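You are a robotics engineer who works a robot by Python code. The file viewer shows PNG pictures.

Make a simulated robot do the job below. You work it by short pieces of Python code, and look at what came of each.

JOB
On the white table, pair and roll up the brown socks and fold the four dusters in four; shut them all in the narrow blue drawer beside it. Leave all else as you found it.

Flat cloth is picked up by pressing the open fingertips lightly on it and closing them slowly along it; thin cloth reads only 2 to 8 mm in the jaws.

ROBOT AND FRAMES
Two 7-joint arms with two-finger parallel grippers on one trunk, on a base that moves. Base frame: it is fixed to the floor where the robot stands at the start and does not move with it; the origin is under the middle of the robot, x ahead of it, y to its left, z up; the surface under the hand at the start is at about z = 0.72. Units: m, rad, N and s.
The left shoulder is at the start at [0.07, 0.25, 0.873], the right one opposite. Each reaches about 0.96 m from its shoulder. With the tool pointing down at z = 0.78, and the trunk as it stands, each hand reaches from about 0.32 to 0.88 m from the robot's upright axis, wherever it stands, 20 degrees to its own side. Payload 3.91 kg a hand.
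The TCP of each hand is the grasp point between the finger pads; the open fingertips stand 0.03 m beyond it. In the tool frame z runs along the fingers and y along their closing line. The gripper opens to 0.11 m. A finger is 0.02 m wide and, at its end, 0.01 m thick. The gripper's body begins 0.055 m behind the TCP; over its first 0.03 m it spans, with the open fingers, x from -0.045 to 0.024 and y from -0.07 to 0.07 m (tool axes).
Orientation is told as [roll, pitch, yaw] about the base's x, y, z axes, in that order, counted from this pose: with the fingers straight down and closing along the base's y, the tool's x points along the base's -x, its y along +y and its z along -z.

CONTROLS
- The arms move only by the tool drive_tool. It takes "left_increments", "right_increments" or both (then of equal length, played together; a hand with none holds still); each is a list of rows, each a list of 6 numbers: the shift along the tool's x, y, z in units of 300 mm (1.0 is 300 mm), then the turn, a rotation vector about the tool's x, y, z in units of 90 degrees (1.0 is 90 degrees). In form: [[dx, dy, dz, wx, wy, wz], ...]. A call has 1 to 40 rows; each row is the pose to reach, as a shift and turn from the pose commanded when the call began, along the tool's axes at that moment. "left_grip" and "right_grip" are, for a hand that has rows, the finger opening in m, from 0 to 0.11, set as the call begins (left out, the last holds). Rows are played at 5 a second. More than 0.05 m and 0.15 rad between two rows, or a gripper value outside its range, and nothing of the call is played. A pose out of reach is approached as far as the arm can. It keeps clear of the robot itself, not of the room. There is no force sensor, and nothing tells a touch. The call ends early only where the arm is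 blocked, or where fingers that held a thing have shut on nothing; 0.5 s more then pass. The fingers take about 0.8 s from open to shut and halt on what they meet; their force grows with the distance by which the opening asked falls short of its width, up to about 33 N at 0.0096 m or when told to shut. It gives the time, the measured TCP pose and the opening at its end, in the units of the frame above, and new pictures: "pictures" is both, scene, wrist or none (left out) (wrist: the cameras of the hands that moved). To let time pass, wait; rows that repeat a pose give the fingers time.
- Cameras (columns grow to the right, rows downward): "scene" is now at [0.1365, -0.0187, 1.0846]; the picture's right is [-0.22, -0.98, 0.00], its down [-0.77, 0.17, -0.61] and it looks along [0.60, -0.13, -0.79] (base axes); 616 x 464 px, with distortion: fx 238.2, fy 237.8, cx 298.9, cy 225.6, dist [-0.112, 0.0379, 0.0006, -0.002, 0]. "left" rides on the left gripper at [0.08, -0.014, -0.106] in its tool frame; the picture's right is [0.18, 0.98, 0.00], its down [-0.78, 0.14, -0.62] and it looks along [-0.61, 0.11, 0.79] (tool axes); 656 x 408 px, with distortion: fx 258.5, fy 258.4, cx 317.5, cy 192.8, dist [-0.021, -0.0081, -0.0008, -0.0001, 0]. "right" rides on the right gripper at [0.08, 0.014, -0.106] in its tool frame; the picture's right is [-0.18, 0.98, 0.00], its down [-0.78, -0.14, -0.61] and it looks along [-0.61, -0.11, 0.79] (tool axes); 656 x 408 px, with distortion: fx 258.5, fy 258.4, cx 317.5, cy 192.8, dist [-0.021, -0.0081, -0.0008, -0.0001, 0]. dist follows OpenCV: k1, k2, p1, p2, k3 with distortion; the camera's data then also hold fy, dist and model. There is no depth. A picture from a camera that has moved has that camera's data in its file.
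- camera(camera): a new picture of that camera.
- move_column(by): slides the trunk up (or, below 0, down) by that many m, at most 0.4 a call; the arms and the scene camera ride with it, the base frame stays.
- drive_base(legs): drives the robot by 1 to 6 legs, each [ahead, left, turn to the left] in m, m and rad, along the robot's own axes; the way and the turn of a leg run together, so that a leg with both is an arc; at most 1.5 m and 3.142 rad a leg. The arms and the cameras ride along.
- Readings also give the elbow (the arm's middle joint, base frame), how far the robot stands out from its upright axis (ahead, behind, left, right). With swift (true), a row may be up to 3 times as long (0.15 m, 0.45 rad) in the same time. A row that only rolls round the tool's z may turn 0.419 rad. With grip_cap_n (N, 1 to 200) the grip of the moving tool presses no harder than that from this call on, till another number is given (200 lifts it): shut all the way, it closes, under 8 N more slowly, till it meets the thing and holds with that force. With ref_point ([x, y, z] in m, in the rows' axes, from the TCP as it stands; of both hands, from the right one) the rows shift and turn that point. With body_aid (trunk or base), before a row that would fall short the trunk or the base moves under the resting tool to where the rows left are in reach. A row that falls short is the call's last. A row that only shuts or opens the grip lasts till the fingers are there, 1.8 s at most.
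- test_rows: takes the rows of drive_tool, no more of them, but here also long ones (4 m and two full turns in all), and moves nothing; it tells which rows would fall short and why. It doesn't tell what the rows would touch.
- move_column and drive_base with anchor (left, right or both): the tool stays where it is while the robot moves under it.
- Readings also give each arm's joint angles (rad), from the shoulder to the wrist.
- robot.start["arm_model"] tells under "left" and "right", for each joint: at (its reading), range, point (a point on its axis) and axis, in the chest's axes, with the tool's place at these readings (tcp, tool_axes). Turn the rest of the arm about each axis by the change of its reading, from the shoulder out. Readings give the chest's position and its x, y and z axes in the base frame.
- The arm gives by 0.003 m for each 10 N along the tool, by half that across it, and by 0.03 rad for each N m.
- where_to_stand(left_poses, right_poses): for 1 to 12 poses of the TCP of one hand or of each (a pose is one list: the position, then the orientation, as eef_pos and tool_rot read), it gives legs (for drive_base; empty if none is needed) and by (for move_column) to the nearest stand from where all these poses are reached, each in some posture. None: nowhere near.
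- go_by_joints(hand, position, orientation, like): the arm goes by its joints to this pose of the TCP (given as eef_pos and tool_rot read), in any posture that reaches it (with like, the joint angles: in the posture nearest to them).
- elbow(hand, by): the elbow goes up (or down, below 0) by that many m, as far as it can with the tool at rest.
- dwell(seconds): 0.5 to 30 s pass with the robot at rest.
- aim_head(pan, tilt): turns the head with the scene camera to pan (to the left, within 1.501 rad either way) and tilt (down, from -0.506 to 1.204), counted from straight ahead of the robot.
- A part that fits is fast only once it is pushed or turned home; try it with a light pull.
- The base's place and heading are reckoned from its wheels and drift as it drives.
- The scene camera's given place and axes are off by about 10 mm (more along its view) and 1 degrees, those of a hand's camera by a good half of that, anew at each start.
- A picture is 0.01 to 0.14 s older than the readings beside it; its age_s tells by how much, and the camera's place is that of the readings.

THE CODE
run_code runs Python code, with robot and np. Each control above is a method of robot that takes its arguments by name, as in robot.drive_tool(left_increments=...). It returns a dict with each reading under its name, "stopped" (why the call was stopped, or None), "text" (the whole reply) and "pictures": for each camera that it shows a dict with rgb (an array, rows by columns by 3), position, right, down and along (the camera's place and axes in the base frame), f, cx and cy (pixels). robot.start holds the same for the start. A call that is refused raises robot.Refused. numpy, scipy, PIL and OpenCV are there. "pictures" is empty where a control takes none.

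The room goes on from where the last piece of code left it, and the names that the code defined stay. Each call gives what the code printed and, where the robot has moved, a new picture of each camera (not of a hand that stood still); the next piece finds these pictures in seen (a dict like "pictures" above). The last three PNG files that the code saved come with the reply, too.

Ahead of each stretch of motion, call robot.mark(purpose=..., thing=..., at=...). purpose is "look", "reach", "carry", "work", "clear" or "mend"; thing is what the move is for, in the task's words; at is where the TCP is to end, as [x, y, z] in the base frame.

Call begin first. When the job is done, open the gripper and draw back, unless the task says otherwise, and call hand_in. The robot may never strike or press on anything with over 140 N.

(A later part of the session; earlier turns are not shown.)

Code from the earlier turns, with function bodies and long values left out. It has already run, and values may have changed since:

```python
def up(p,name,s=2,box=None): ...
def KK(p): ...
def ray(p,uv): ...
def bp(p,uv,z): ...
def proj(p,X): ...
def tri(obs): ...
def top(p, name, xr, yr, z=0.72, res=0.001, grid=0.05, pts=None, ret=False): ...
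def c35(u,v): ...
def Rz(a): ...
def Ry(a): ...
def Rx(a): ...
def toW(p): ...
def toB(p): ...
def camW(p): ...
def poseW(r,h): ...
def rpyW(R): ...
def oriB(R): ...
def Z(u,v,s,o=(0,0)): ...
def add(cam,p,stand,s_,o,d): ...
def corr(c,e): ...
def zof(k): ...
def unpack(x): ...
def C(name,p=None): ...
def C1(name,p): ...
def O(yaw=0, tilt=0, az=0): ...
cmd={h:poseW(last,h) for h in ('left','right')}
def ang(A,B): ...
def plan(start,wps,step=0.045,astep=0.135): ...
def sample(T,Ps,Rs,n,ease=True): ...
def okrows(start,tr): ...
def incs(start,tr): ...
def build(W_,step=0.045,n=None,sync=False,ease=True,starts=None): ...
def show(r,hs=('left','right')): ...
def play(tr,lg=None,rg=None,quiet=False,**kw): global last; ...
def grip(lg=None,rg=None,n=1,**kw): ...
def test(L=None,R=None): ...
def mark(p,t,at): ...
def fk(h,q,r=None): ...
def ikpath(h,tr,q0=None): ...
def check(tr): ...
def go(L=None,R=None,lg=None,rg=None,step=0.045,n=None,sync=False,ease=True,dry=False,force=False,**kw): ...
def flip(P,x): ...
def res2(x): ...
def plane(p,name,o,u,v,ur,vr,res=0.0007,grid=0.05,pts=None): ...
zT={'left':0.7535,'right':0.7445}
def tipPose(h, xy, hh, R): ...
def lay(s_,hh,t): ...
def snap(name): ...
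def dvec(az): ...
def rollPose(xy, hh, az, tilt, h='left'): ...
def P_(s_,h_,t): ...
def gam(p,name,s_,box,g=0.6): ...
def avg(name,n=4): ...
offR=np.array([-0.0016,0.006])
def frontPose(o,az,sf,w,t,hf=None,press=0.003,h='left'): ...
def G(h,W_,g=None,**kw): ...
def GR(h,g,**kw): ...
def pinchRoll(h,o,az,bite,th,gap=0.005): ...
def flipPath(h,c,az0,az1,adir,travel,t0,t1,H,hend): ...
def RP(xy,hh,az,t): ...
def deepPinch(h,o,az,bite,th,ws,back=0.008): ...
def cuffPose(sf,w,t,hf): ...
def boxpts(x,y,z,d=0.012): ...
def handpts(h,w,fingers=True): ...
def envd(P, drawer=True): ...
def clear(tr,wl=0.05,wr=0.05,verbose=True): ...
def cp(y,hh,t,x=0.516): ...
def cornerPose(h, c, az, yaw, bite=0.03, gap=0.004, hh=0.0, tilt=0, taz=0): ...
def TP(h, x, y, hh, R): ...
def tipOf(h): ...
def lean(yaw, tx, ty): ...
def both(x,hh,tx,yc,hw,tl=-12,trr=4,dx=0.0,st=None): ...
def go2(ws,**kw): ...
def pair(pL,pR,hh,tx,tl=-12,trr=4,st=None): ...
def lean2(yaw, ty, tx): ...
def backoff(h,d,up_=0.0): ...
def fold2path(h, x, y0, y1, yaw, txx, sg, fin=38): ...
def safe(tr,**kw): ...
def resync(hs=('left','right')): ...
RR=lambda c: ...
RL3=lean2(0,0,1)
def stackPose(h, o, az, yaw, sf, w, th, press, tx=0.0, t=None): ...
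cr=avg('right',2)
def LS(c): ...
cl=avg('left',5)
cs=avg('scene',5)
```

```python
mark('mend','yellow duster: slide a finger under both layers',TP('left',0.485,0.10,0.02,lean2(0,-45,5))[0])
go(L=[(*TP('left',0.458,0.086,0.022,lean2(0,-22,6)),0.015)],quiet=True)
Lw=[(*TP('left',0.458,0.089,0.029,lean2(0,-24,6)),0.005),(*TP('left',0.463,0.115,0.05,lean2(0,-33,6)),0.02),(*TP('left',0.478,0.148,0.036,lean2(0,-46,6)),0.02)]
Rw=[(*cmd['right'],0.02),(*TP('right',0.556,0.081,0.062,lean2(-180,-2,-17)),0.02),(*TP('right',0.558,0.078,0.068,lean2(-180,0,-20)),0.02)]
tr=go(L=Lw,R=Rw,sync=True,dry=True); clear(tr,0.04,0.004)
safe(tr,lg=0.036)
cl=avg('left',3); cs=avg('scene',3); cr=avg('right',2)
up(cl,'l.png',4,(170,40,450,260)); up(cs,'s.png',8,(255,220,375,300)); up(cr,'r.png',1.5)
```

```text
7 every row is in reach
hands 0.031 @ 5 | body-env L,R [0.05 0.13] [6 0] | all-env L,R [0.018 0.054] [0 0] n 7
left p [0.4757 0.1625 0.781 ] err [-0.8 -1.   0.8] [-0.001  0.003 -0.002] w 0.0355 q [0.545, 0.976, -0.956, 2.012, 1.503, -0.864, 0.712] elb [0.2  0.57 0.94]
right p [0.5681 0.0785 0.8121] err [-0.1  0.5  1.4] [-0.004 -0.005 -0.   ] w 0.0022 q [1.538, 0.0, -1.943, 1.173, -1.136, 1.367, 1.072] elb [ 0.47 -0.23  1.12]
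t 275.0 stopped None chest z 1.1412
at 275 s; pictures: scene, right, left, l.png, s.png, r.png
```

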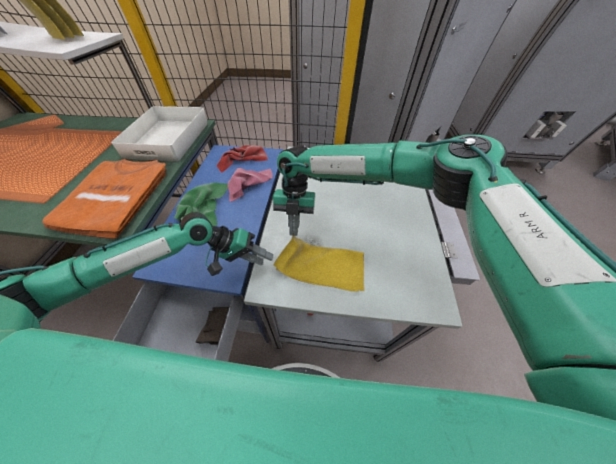

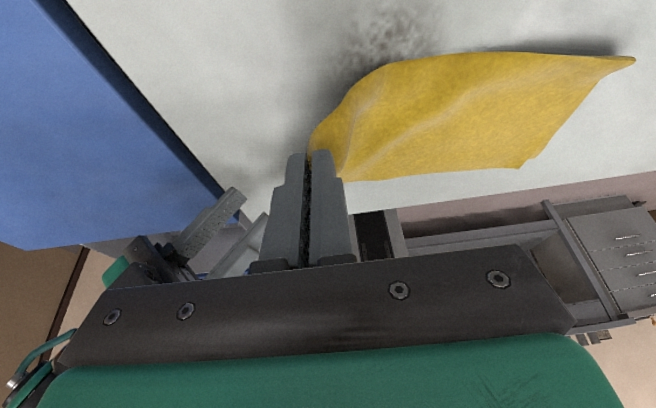

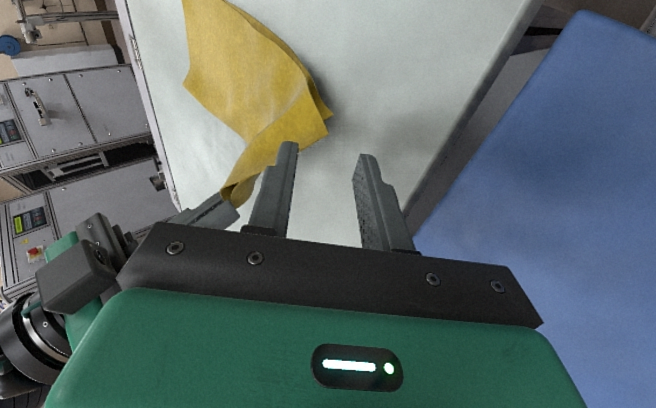

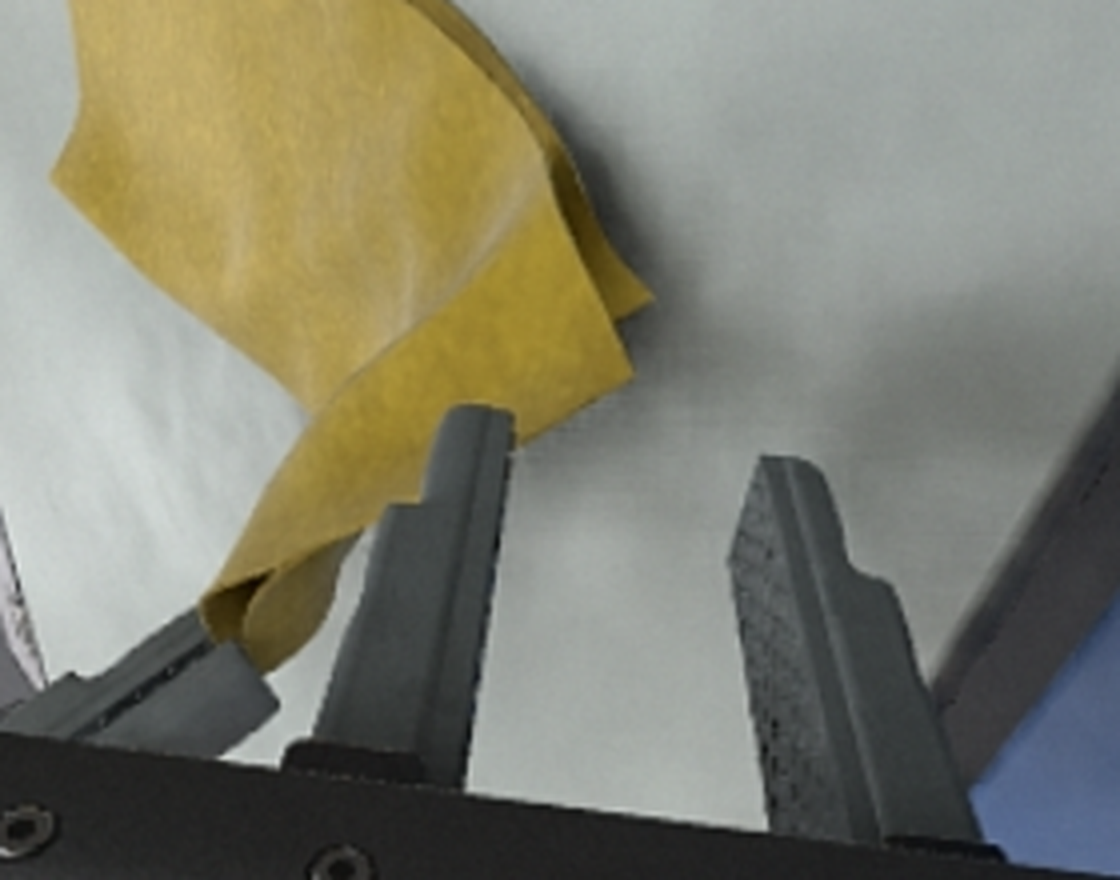

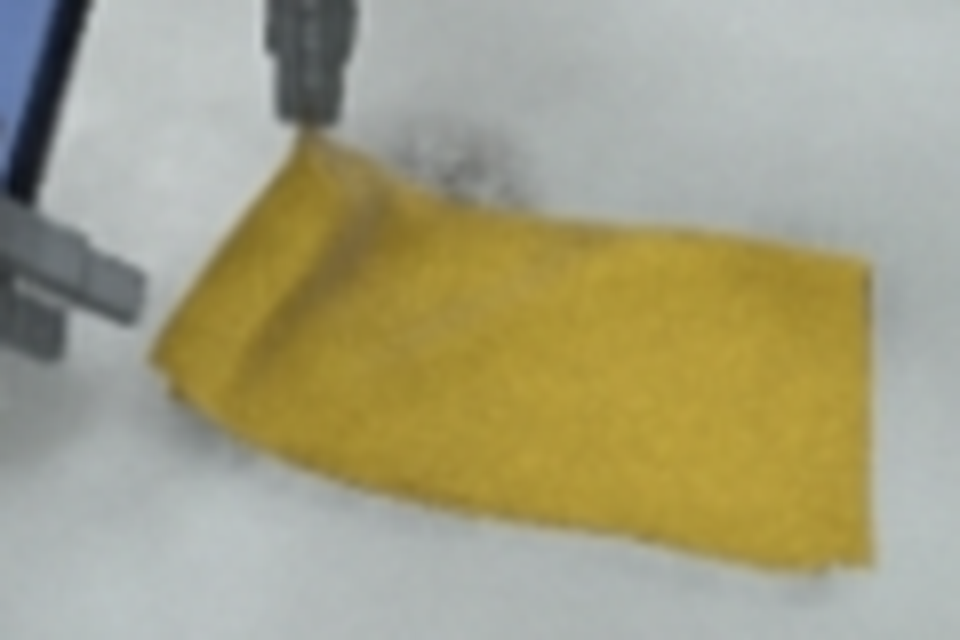

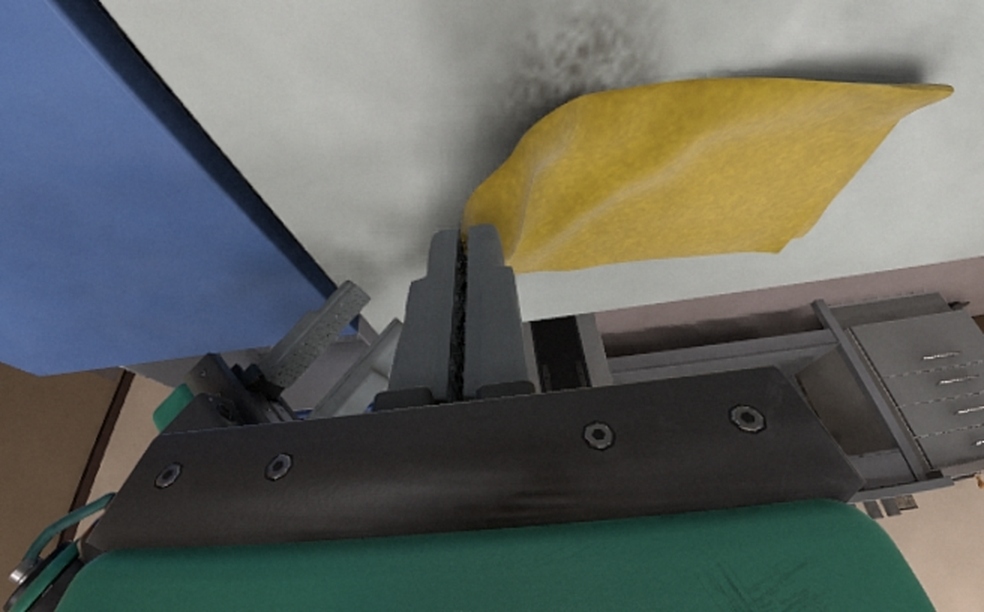

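```python
lo=(170,40); so=(255,220)
print('top',tri([(LS(cl),Z(635,373,4,lo)),(cs,Z(150,358,8,so))]))
print('bot',tri([(LS(cl),Z(655,298,4,lo)),(cs,Z(173,397,8,so))]))
print('bot on table',bp(LS(cl),Z(655,298,4,lo),0.7165),bp(cs,Z(173,397,8,so),0.7165))
print('grip',tri([(LS(cl),Z(205,605,4,lo)),(cs,Z(305,130,8,so))]))
# edge of the top layer: meet the plane through the scene's edge line
def edgepts(c1,uvs,c2,uva,uvb):
    n=np.cross(ray(c2,uva)[0],ray(c2,uvb)[0]); out=[]
    for uv in uvs:
        d=ray(c1,uv)[0]; t=n@(c2['position']-c1['position'])/(n@d); out.append(np.round(c1['position']+t*d,4))
    return out
print(edgepts(LS(cl),[Z(u,v,4,lo) for u,v in ((635,373),(580,410),(520,448),(370,525),(275,568))],cs,Z(150,358,8,so),Z(285,165,8,so)))
print(edgepts(LS(cl),[Z(u,v,4,lo) for u,v in ((655,298),(618,320),(360,535),(335,600))],cs,Z(173,397,8,so),Z(300,160,8,so)))
```

```text
top (array([0.4741, 0.1284, 0.7332]), [array([-0.8,  1.8]), array([0. , 0.4])])
bot (array([0.4665, 0.1194, 0.7212]), [array([-0.1,  0.3]), array([-0. ,  0.1])])
bot on table [0.4691 0.1158 0.7165] [0.4691 0.1203 0.7165]
grip (array([0.5436, 0.0778, 0.7886]), [array([-0.7,  3.2]), array([0.4, 0.8])])
[array([0.4715, 0.1298, 0.7346]), array([0.4806, 0.1241, 0.7396]), array([0.4905, 0.1176, 0.7458]), array([0.5118, 0.1012, 0.765 ]), array([0.5245, 0.0905, 0.7788])]
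[array([0.4661, 0.1196, 0.7213]), array([0.4707, 0.1167, 0.7263]), array([0.5242, 0.0908, 0.7599]), array([0.5477, 0.0838, 0.7611])]
at 275 s; pictures: none, as the robot has not moved
```

```python
def scoopR(az,t,yaw0=0): return O(yaw0+az-270,t,az)
Rs=scoopR(259,57)
Lw=[(*TP('left',0.493,0.128,0.0325,scoopR(261,54)),0.015),(*TP('left',0.485,0.085,0.0315,Rs),0.013)]
tr=go(L=Lw,dry=True); res=clear(tr,0.05,0.004)
safe(tr,lg=0.05)
cl=avg('left',3); cs=avg('scene',3)
up(cl,'l.png',5,(210,50,430,230)); up(cs,'s.png',10,(255,220,345,290))
```

```text
7 every row is in reach
hands 0.004 @ 6 | body-env L,R [0.027 0.138] [6 0] | all-env L,R [0.009 0.063] [6 0] n 7
left p [0.4905 0.1025 0.7717] err [-0.9 -1.2  0.4] [-0.001 -0.003 -0.003] w 0.0496 q [0.602, 0.766, -0.97, 1.772, 1.82, -1.047, 0.333] elb [0.25 0.51 0.9 ]
t 276.8 stopped None chest z 1.1417
at 277 s; pictures: scene, left, l.png, s.png
```

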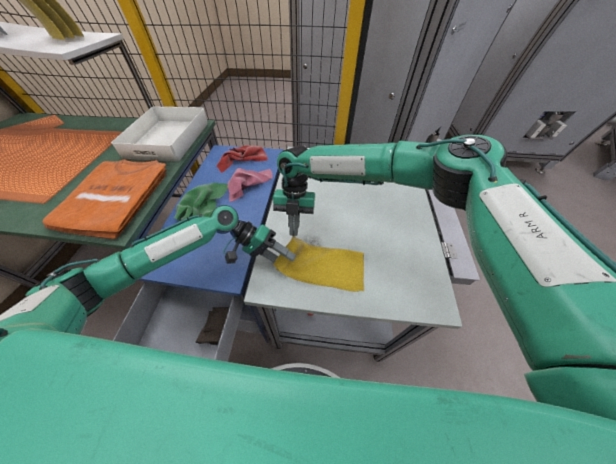

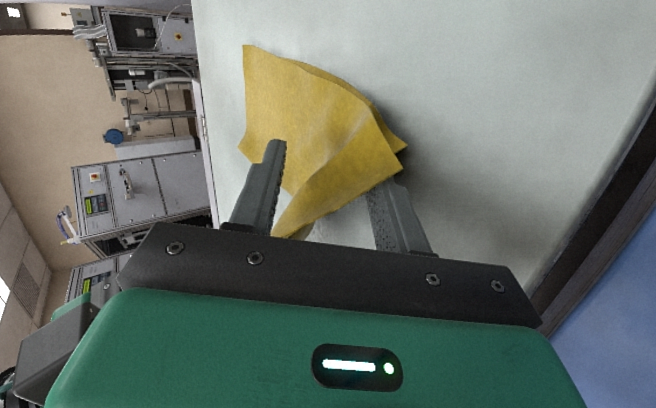

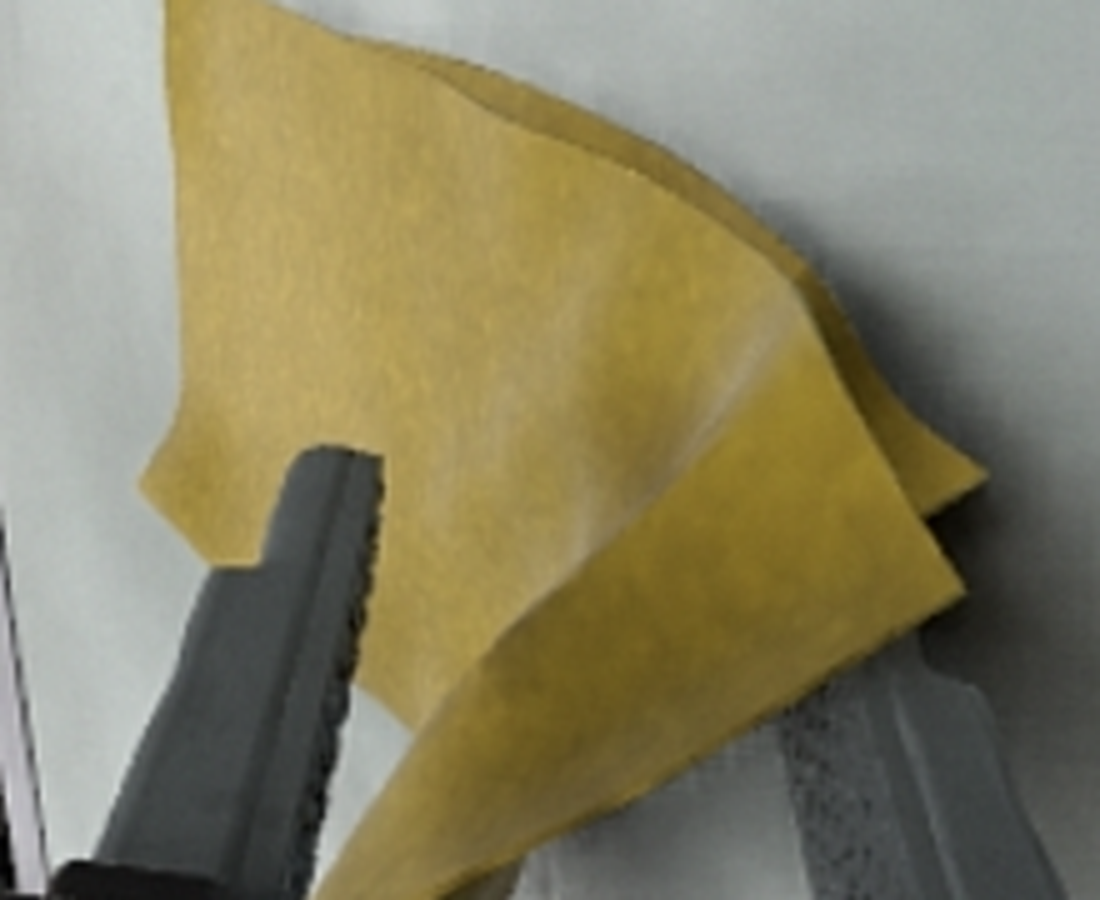

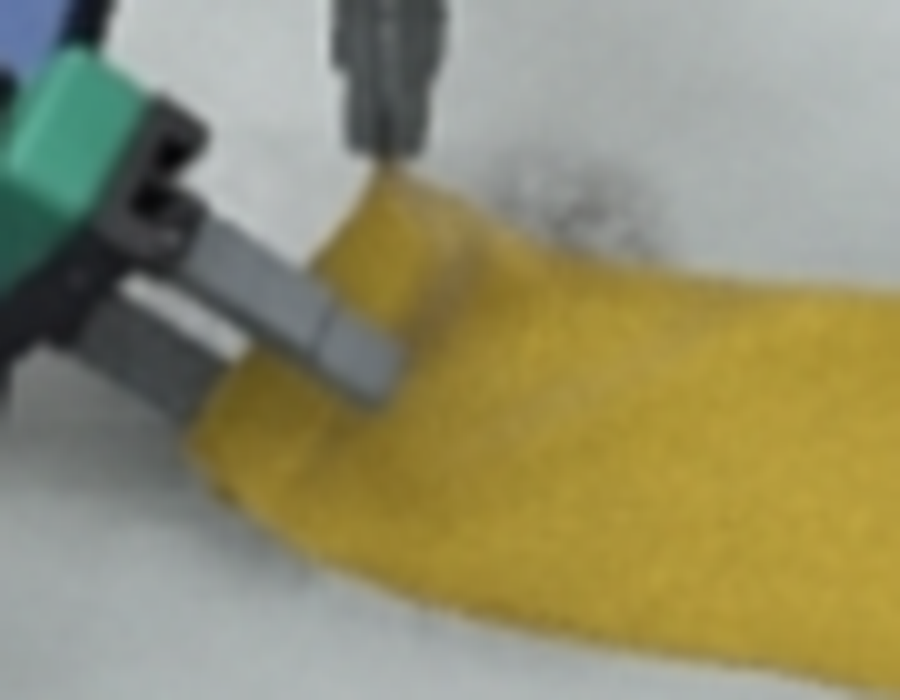

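```python
grip(lg=0.0,grip_cap_n=20)
cl=avg('left',3); cs=avg('scene',3)
up(cl,'l.png',5,(210,50,430,230)); top(cs,'ts0.png',(0.38,0.64),(-0.2,0.2),z=0.718,res=0.0004,grid=0.02)
print(tipOf('left'),tipOf('right'))
```

```text
left p [0.4904 0.1024 0.7717] err [-1.  -1.3  0.4] [-0.001 -0.004 -0.002] w 0.0026 q [0.6, 0.766, -0.97, 1.773, 1.819, -1.047, 0.335] elb [0.25 0.51 0.9 ]
t 279.0 stopped None chest z 1.1416
[0.485  0.085  0.0315] [0.558 0.078 0.068]
at 279 s; pictures: scene, left, l.png, ts0.png
```

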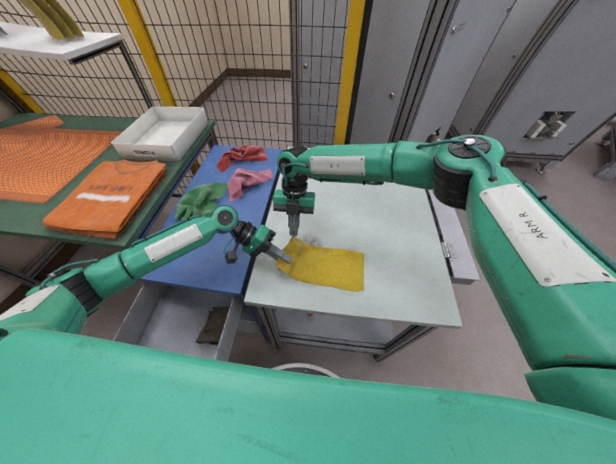

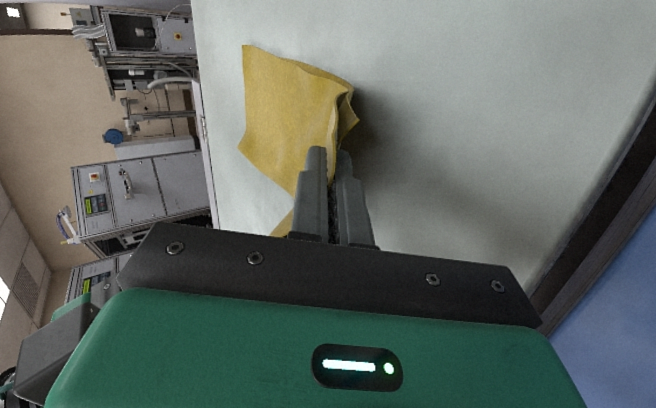

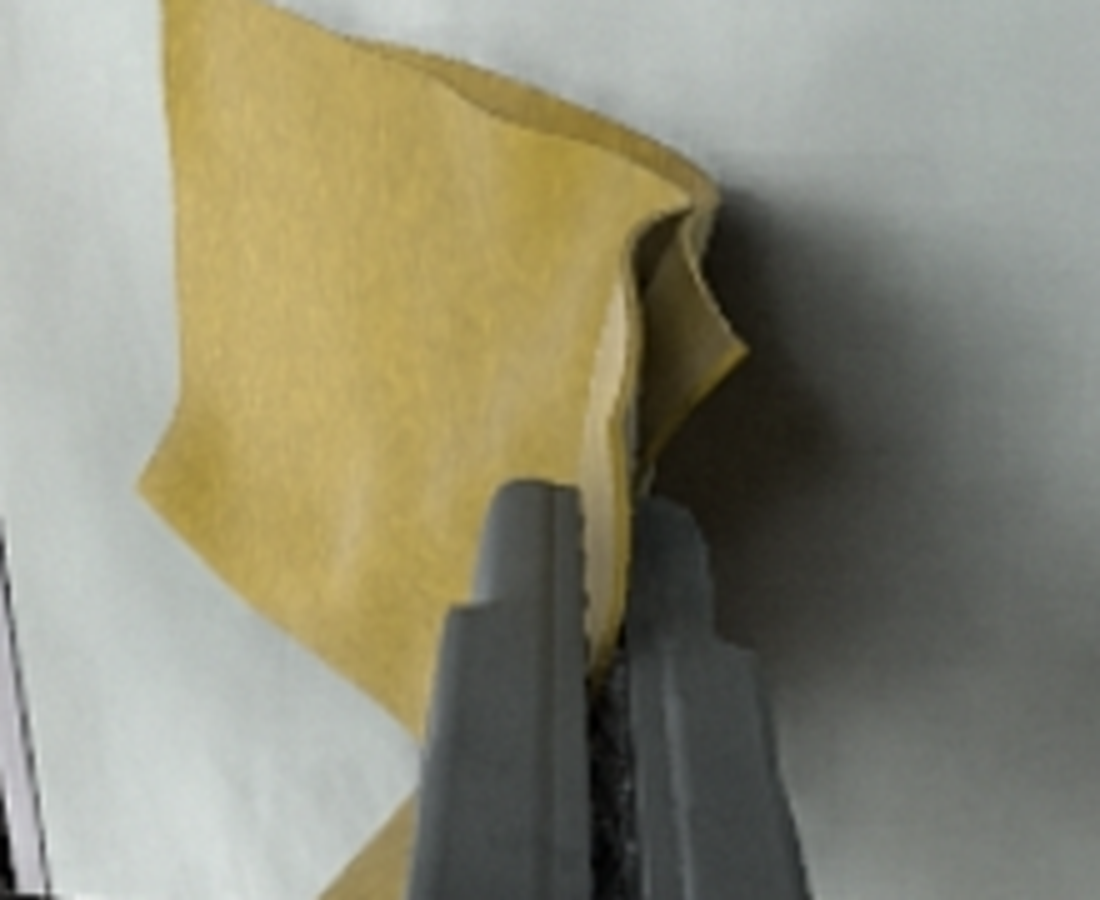

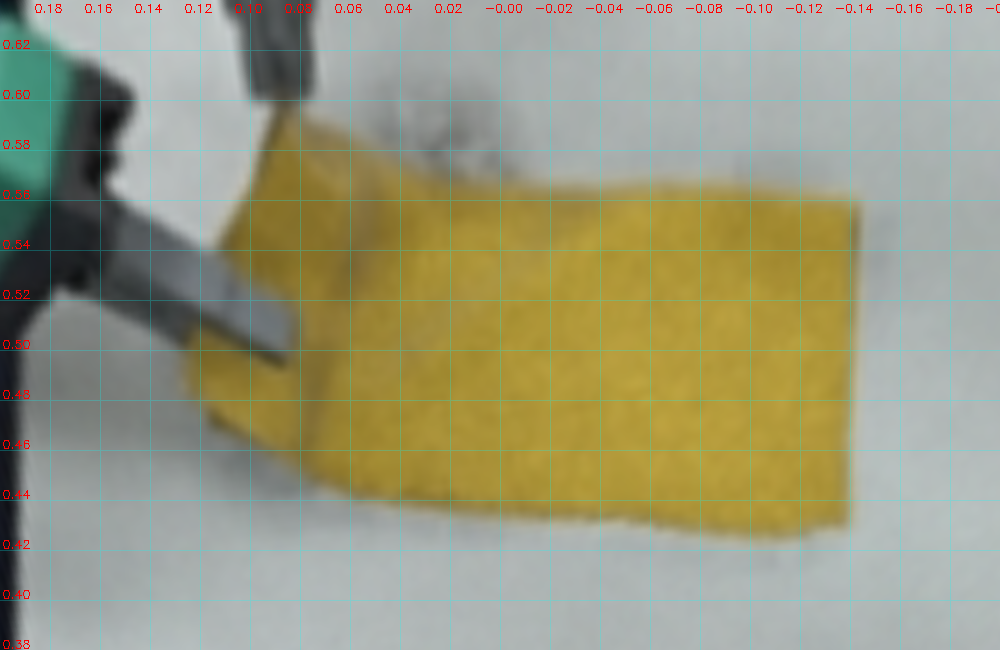

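```python
def safe(tr,wl=0.01,wr=0.01,minh=0.012,**kw):
    t=check(tr)
    if 'every row is in reach' not in t: raise RuntimeError('not played: '+t)
    res=clear(tr,wl,wr)
    if res[:,0].min()<min(minh,res[0,0]-0.002) or res[:,1:3].min()<0.006: print(np.round(res[:,:3].T,3)); raise RuntimeError('not played: clearance')
    return play(tr,**kw)
def run(L=None,R=None,wl=0.01,wr=0.01,step=0.045,n=None,ease=True,minh=0.012,sync=True,**kw):
    W_={h:w for h,w in (('left',L),('right',R)) if w is not None}
    return safe(build(W_,step,n,sync and len(W_)==2 and len(L)==len(R),ease),wl,wr,minh,**kw)
Lw=[(*TP('left',0.470,0.066,0.05,lean2(-4,-32,8)),0.025),(*TP('left',0.464,0.025,0.078,lean2(0,-8,12)),0.03),(*TP('left',0.462,-0.022,0.083,lean2(0,10,13)),0.03)]
Rw=[(*TP('right',0.555,0.062,0.08,lean2(-180,0,-21)),0.025),(*TP('right',0.552,0.026,0.10,lean2(-180,3,-18)),0.03),(*TP('right',0.551,-0.026,0.104,lean2(-180,12,-15)),0.03)]
mark('work','yellow duster: second fold',TP('left',0.459,-0.115,0.018,lean2(0,38,13))[0])
run(L=Lw,R=Rw)
cl=avg('left',3); cs=avg('scene',3); cr=avg('right',2)
up(cl,'l.png',4,(170,20,470,240)); top(cs,'ts0.png',(0.38,0.64),(-0.2,0.2),z=0.718,res=0.0004,grid=0.02); up(cr,'r.png',1.5)
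```

```text
hands 0.004 @ 0 | body-env L,R [0.032 0.139] [0 0] | all-env L,R [0.027 0.064] [0 0] n 11
left p [ 0.4582 -0.0342  0.8358] err [ 1.4 -1.2  0.5] [-0.001 -0.011  0.003] w 0.003 q [1.161, 0.185, -1.511, 1.913, 0.955, -1.88, 1.628] elb [0.44 0.3  0.98]
right p [ 0.5557 -0.0326  0.848 ] err [-3.1 -0.5  1.2] [ 0.003  0.009 -0.001] w 0.0022 q [1.609, 0.389, -1.918, 1.576, -1.178, 1.171, 1.019] elb [ 0.45 -0.39  1.15]
t 281.7 stopped None chest z 1.1418
at 282 s; pictures: scene, right, left, l.png, ts0.png, r.png
```

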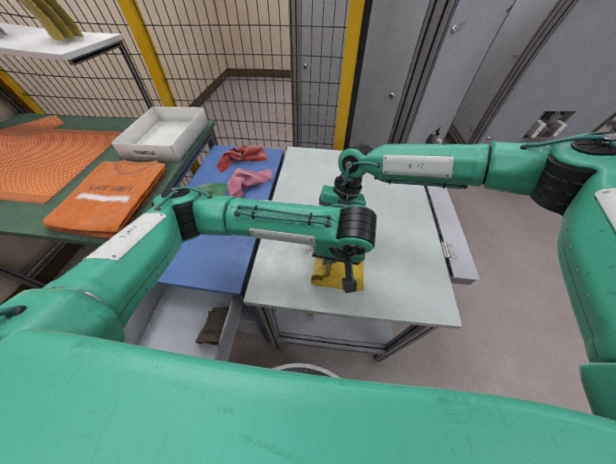

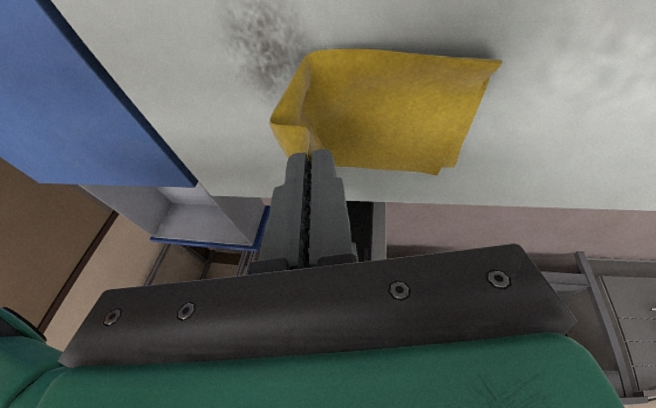

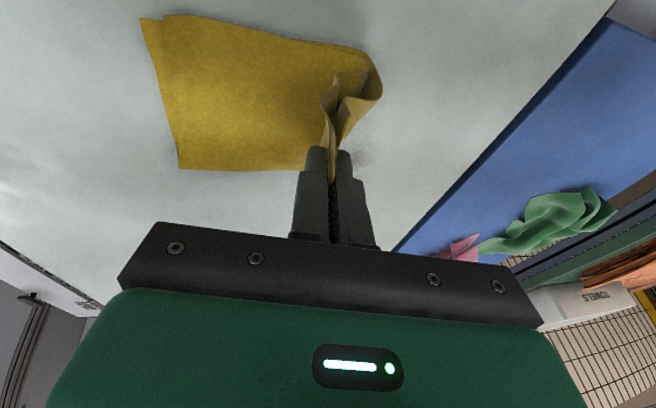

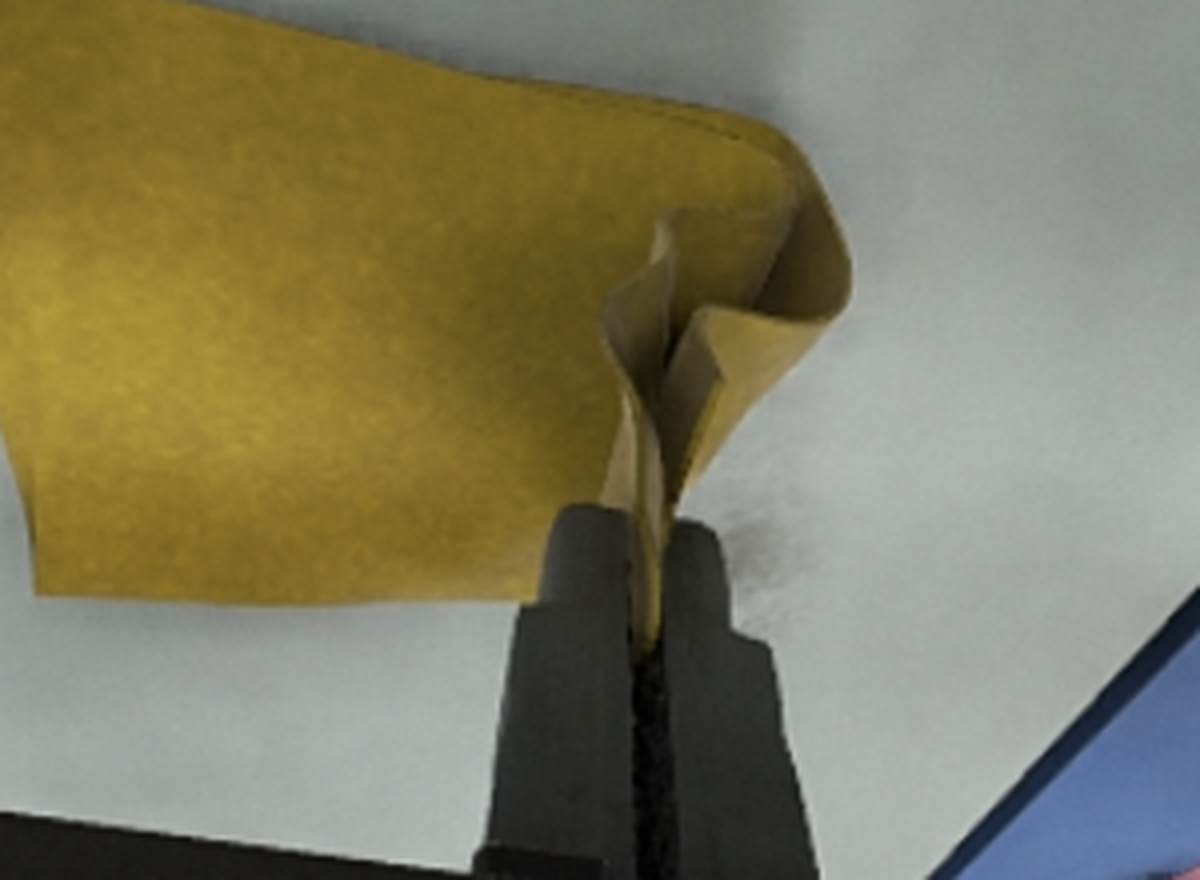

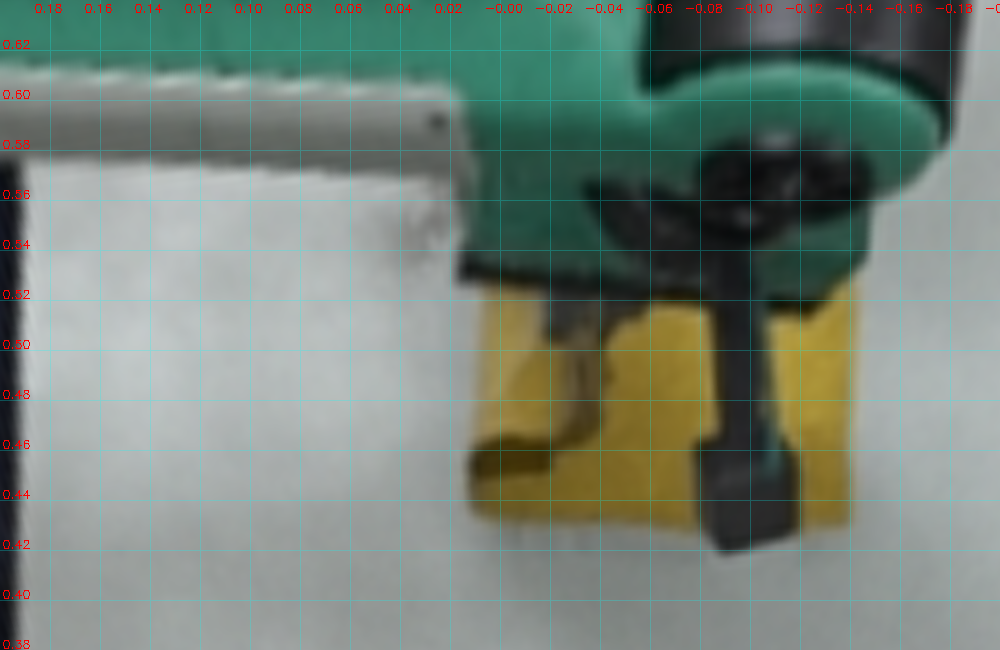

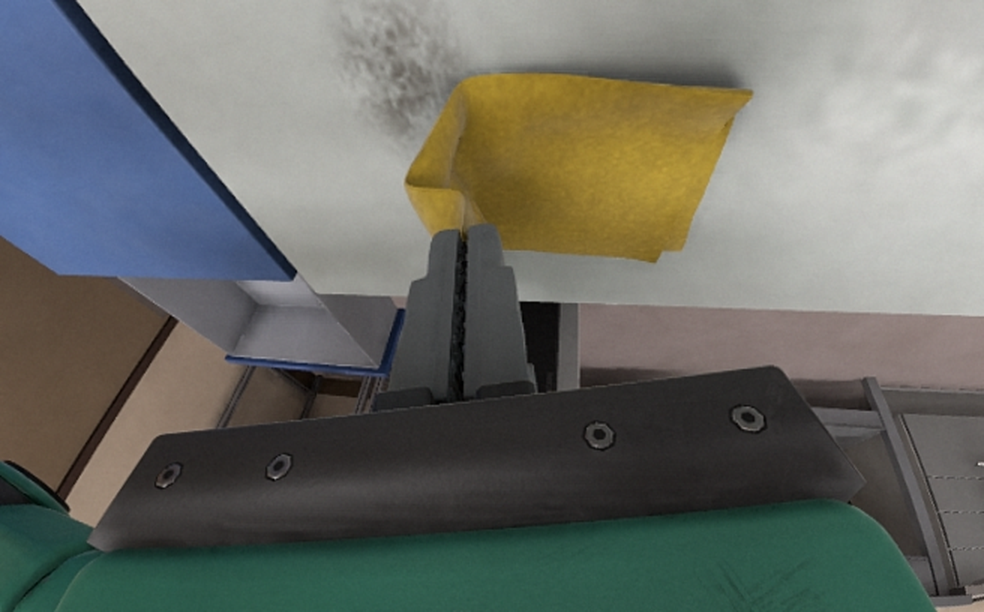

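```python
Lw=[(*TP('left',0.463,-0.066,0.058,lean2(0,26,14)),0.03),(*TP('left',0.463,-0.101,0.03,lean2(0,35,14)),0.02),(*TP('left',0.463,-0.110,0.019,lean2(0,38,14)),0.012)]
Rw=[(*TP('right',0.545,-0.078,0.072,lean2(-180,26,-16)),0.03),(*TP('right',0.545,-0.118,0.035,lean2(-180,35,-16)),0.02),(*TP('right',0.545,-0.129,0.019,lean2(-180,38,-16)),0.012)]
run(L=Lw,R=Rw)
cl=avg('left',3); cs=avg('scene',3); cr=avg('right',2)
up(cl,'l.png',3,(170,20,500,260)); up(cr,'r.png',3,(120,20,450,260))
```

```text
hands 0.038 @ 5 | body-env L,R [0.044 0.034] [7 7] | all-env L,R [0.015 0.005] [7 7] n 8
left p [ 0.4579 -0.1354  0.7653] err [ 0.5 -1.5 -0.1] [-0.    -0.01   0.003] w 0.003 q [1.33, -0.339, -1.97, 1.285, 1.246, -1.887, 1.621] elb [0.43 0.1  1.05]
right p [ 0.5524 -0.1479  0.7578] err [-0.9 -1.1  1.6] [0.005 0.    0.006] w 0.0022 q [1.279, 0.737, -1.766, 1.539, -1.005, 0.997, 0.384] elb [ 0.37 -0.51  1.05]
t 283.6 stopped None chest z 1.1421
at 284 s; pictures: scene, right, left, l.png, r.png
```

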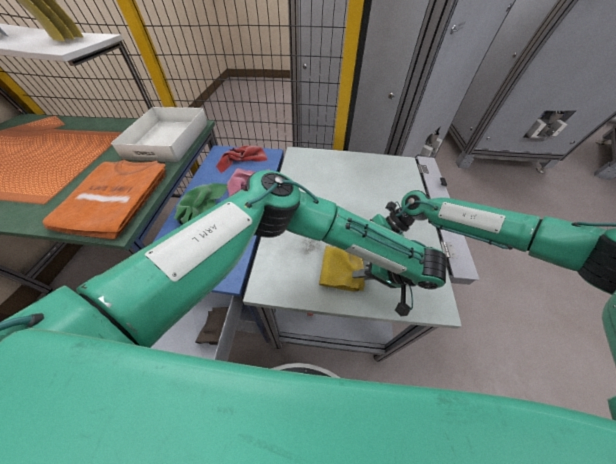

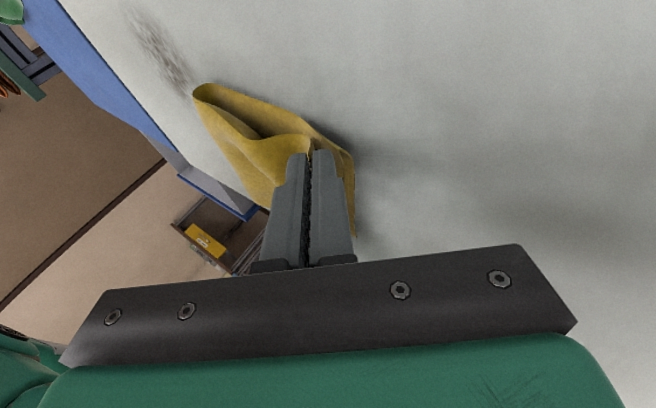

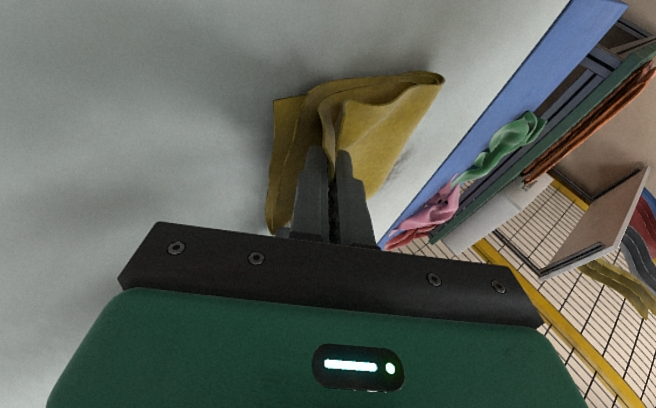

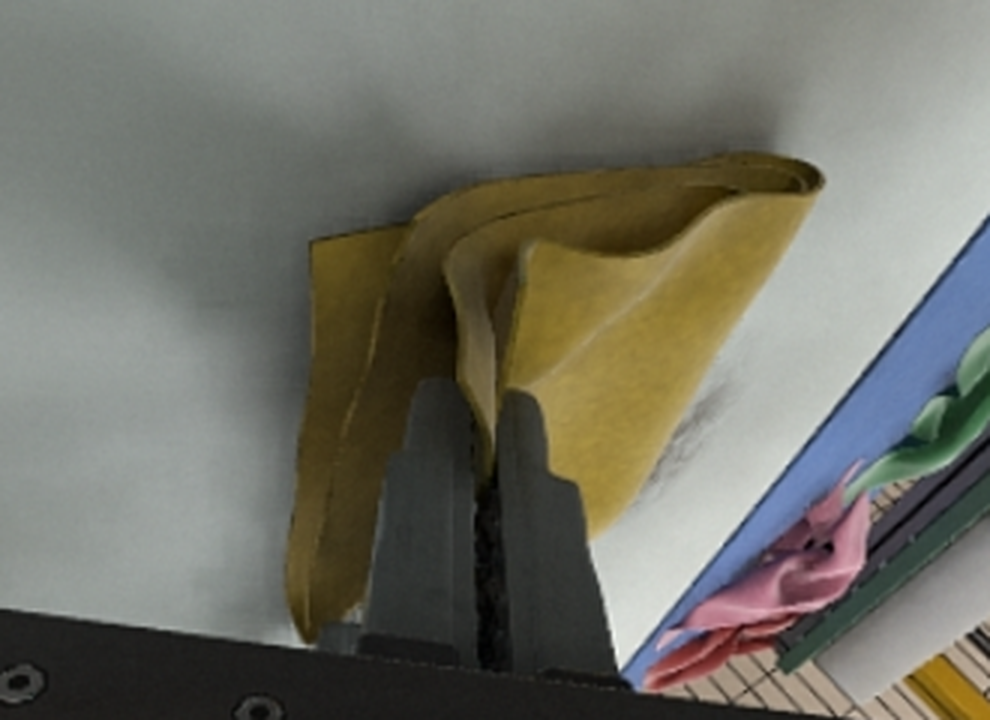

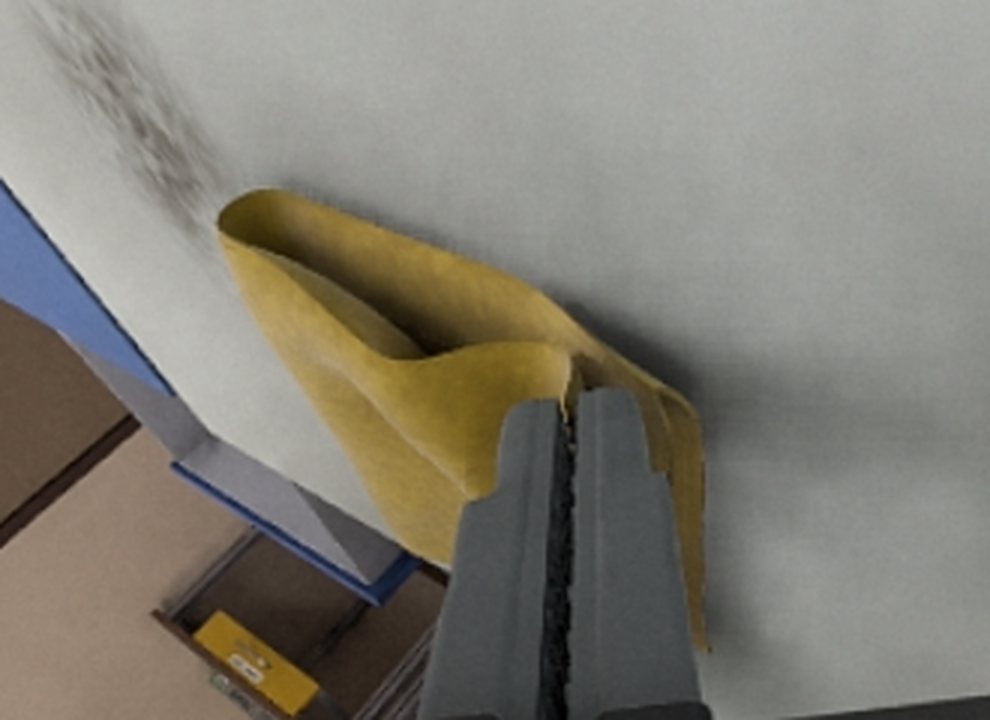

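```python
def rel(h,d1=0.007,d2=0.035):
    p,R=cmd[h]; return [(p-d1*R[:,2]+[0,0,0.002],R,0.005),(p-d2*R[:,2]+[0,0,0.006],R,0.02)]
mark('clear','yellow duster, folded in four',rel('left',0.007,0.045)[-1][0])
run(L=rel('left',0.007,0.045),R=rel('right',0.007,0.035),lg=0.016,rg=0.016,ease=False,quiet=True)
Lw=[TP('left',0.46,-0.07,0.09,lean2(0,8,8)),TP('left',0.475,0.03,0.085,lean2(0,-28,3)),TP('left',0.49,0.085,0.05,lean2(0,-50,0))]
Rw=[TP('right',0.555,-0.11,0.08,lean2(-180,22,-16)),TP('right',0.552,-0.06,0.075,lean2(-180,10,-12)),TP('right',0.548,-0.022,0.05,lean2(-180,-2,-5))]
mark('reach','spine of the folded yellow duster',Lw[-1][0])
run(L=Lw,R=Rw,wl=0.045,wr=0.034,lg=0.045,rg=0.034)
cl=avg('left',3); cs=avg('scene',3); cr=avg('right',3)
up(cl,'l.png',4,(120,0,420,230)); top(cr,'tr.png',(0.40,0.60),(-0.18,0.06),z=0.721,res=0.0003,grid=0.02); top(cs,'ts0.png',(0.40,0.60),(-0.18,0.06),z=0.72,res=0.0003,grid=0.02)
```

```text
hands 0.039 @ 0 | body-env L,R [0.047 0.037] [0 0] | all-env L,R [0.018 0.009] [0 0] n 4
hands 0.018 @ 8 | body-env L,R [0.059 0.071] [12  0] | all-env L,R [0.032 0.034] [12  0] n 13
left p [0.4899 0.1006 0.7935] err [-1.7 -1.4  0.7] [ 0.004 -0.002  0.   ] w 0.0448 q [0.991, 0.904, -1.463, 1.932, 1.749, -0.677, 0.689] elb [0.29 0.55 1.  ]
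right p [ 0.5507 -0.0204  0.7965] err [0.1 0.6 2.1] [ 0.    -0.003 -0.   ] w 0.034 q [1.628, 0.241, -2.056, 1.595, -1.445, 1.152, 1.299] elb [ 0.46 -0.33  1.16]
t 289.4 stopped None chest z 1.1418
at 289 s; pictures: scene, right, left, l.png, tr.png, ts0.png
```

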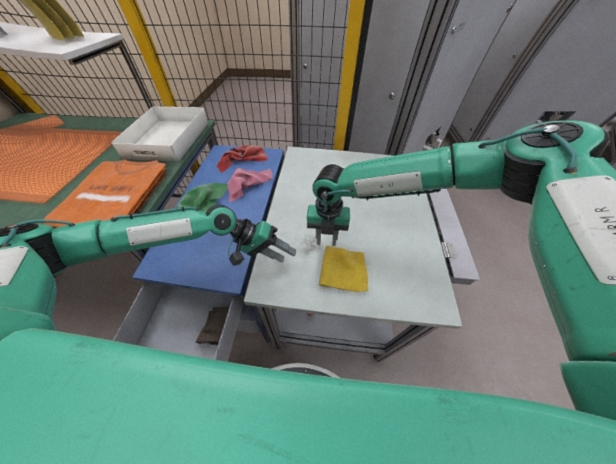

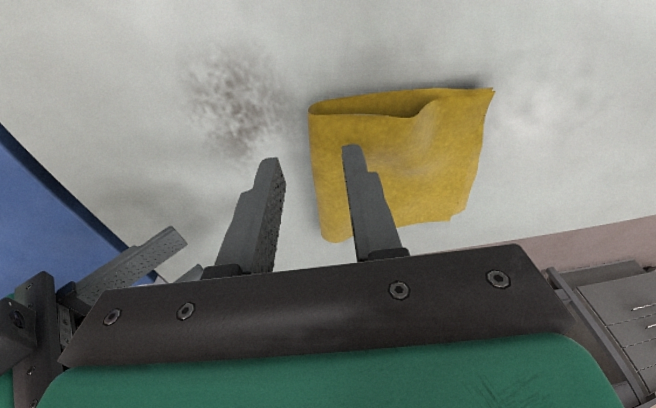

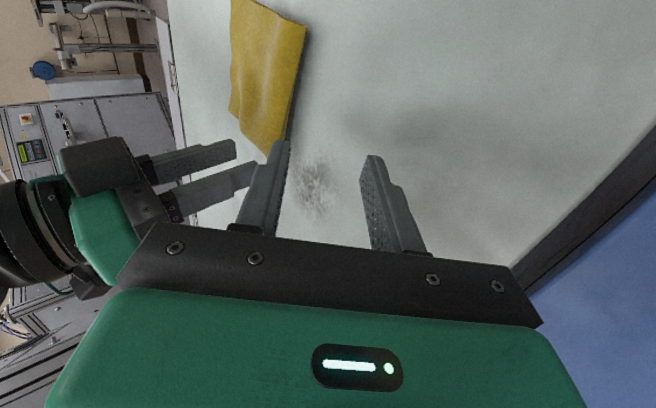

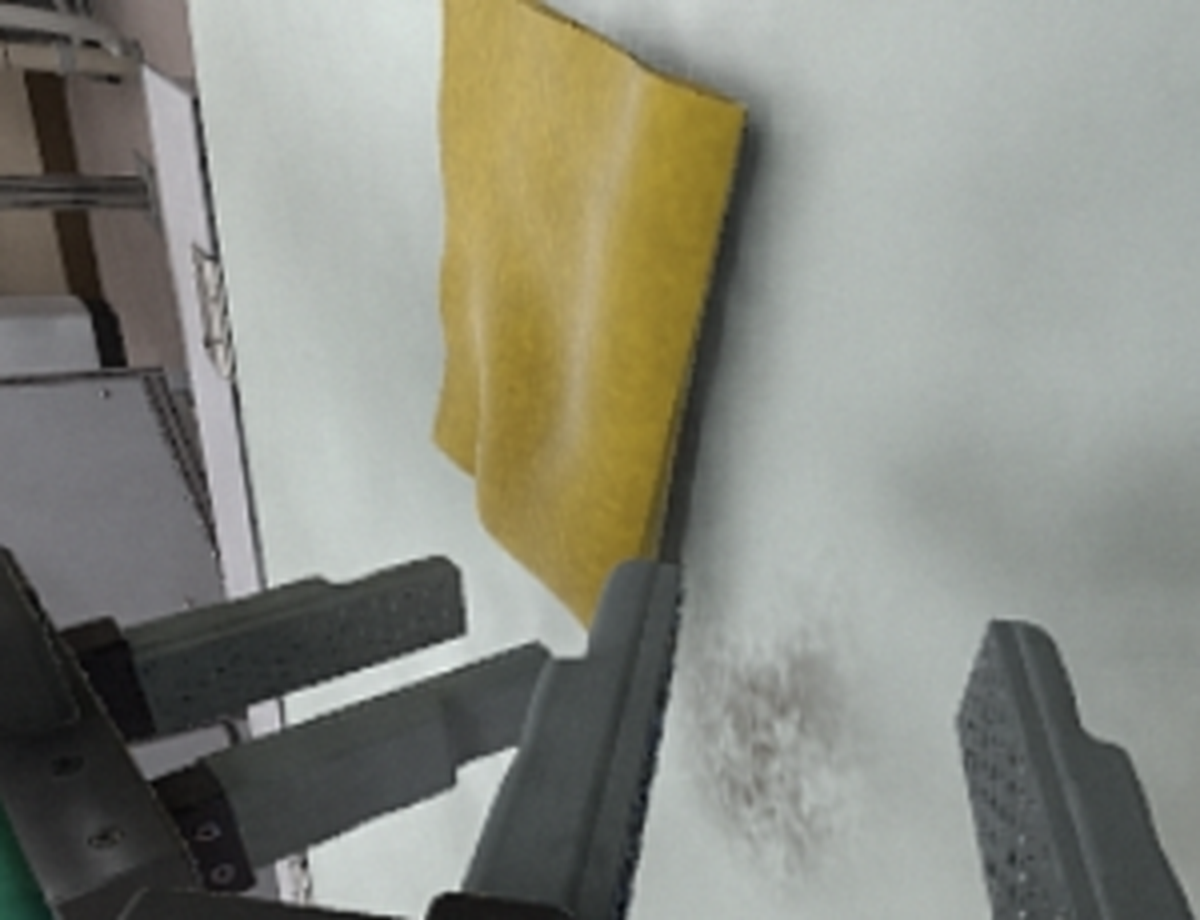

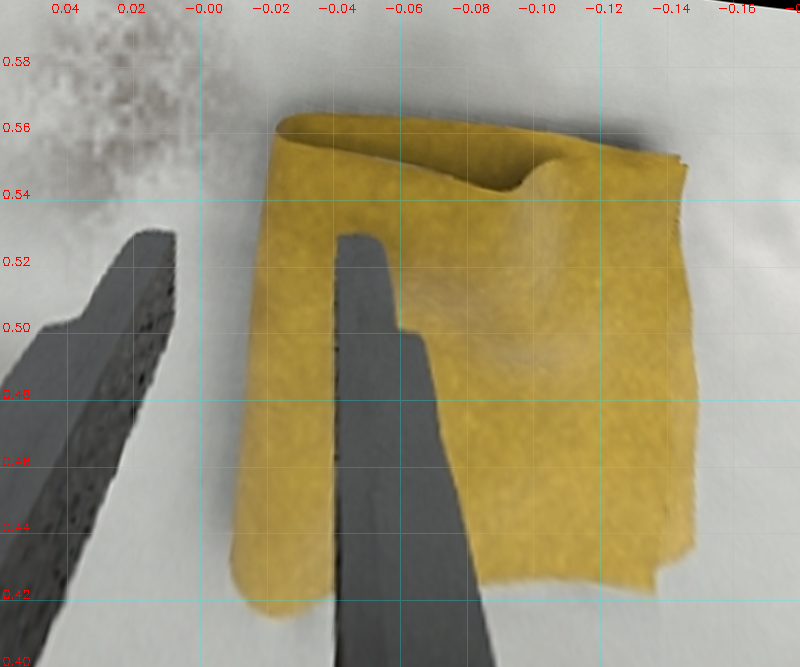

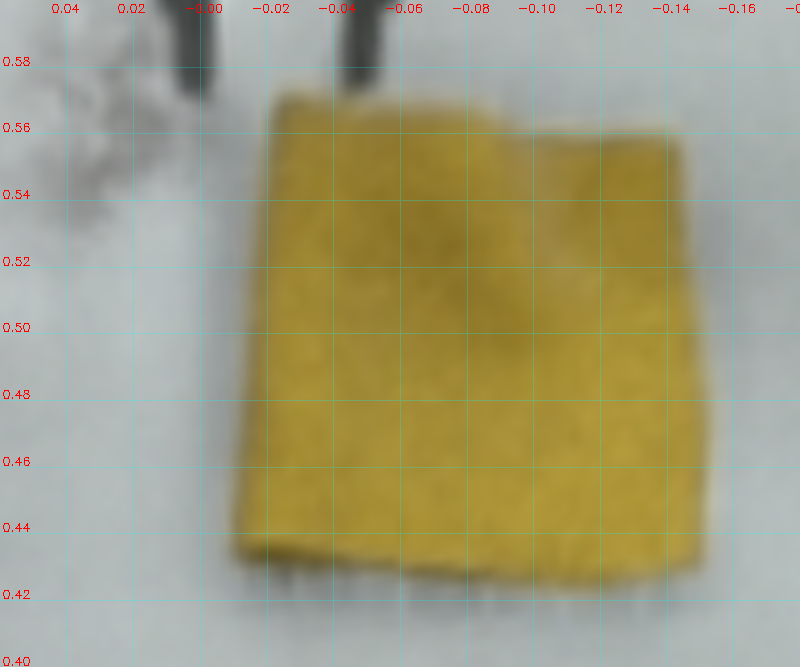

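```python
Rq=lean2(-185,-2,-5)
mark('reach','closed corner of the folded yellow duster',TP('right',0.548,-0.033,0.002,Rq)[0])
run(R=[(*TP('right',0.549,-0.032,0.028,Rq),0.02),(*TP('right',0.549,-0.033,0.002,Rq),0.012)],wl=0.045,wr=0.034)
grip(rg=0.0,grip_cap_n=20)
mark('work','raise the closed corner of the yellow duster',TP('right',0.546,-0.035,0.05,Rq)[0])
run(R=[(*TP('right',0.544,-0.038,0.05,lean2(-185,0,-28)),0.02)],wl=0.045)
cl=avg('left',3); cs=avg('scene',3); cr=avg('right',2)
up(cl,'l.png',4,(120,0,420,230)); up(cs,'s.png',10,(290,220,385,300)); up(cr,'r.png',3,(200,40,520,260))
```

```text
hands 0.021 @ 4 | body-env L,R [0.059 0.08 ] [0 4] | all-env L,R [ 0.032 -0.002] [0 4] n 5
right p [ 0.5514 -0.0315  0.7492] err [-0.2  0.4  2.8] [ 0.003 -0.002 -0.006] w 0.034 q [1.557, 0.243, -2.093, 1.552, -1.494, 1.096, 1.372] elb [ 0.46 -0.33  1.13]
t 290.8 stopped None chest z 1.1419
right p [ 0.5518 -0.0312  0.7492] err [0.2 0.7 2.8] [-0.002 -0.002 -0.004] w 0.0041 q [1.557, 0.239, -2.094, 1.55, -1.496, 1.101, 1.37] elb [ 0.46 -0.33  1.13]
t 292.8 stopped None chest z 1.1418
hands 0.034 @ 0 | body-env L,R [0.059 0.088] [0 0] | all-env L,R [0.032 0.01 ] [0 0] n 4
right p [ 0.5582 -0.038   0.7926] err [ 0.1 -0.   1.6] [ 0.001 -0.005 -0.001] w 0.0044 q [1.504, 0.241, -1.955, 1.311, -1.108, 1.422, 1.045] elb [ 0.46 -0.33  1.11]
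t 294.8 stopped None chest z 1.1417
at 295 s; pictures: scene, right, l.png, s.png, r.png
```

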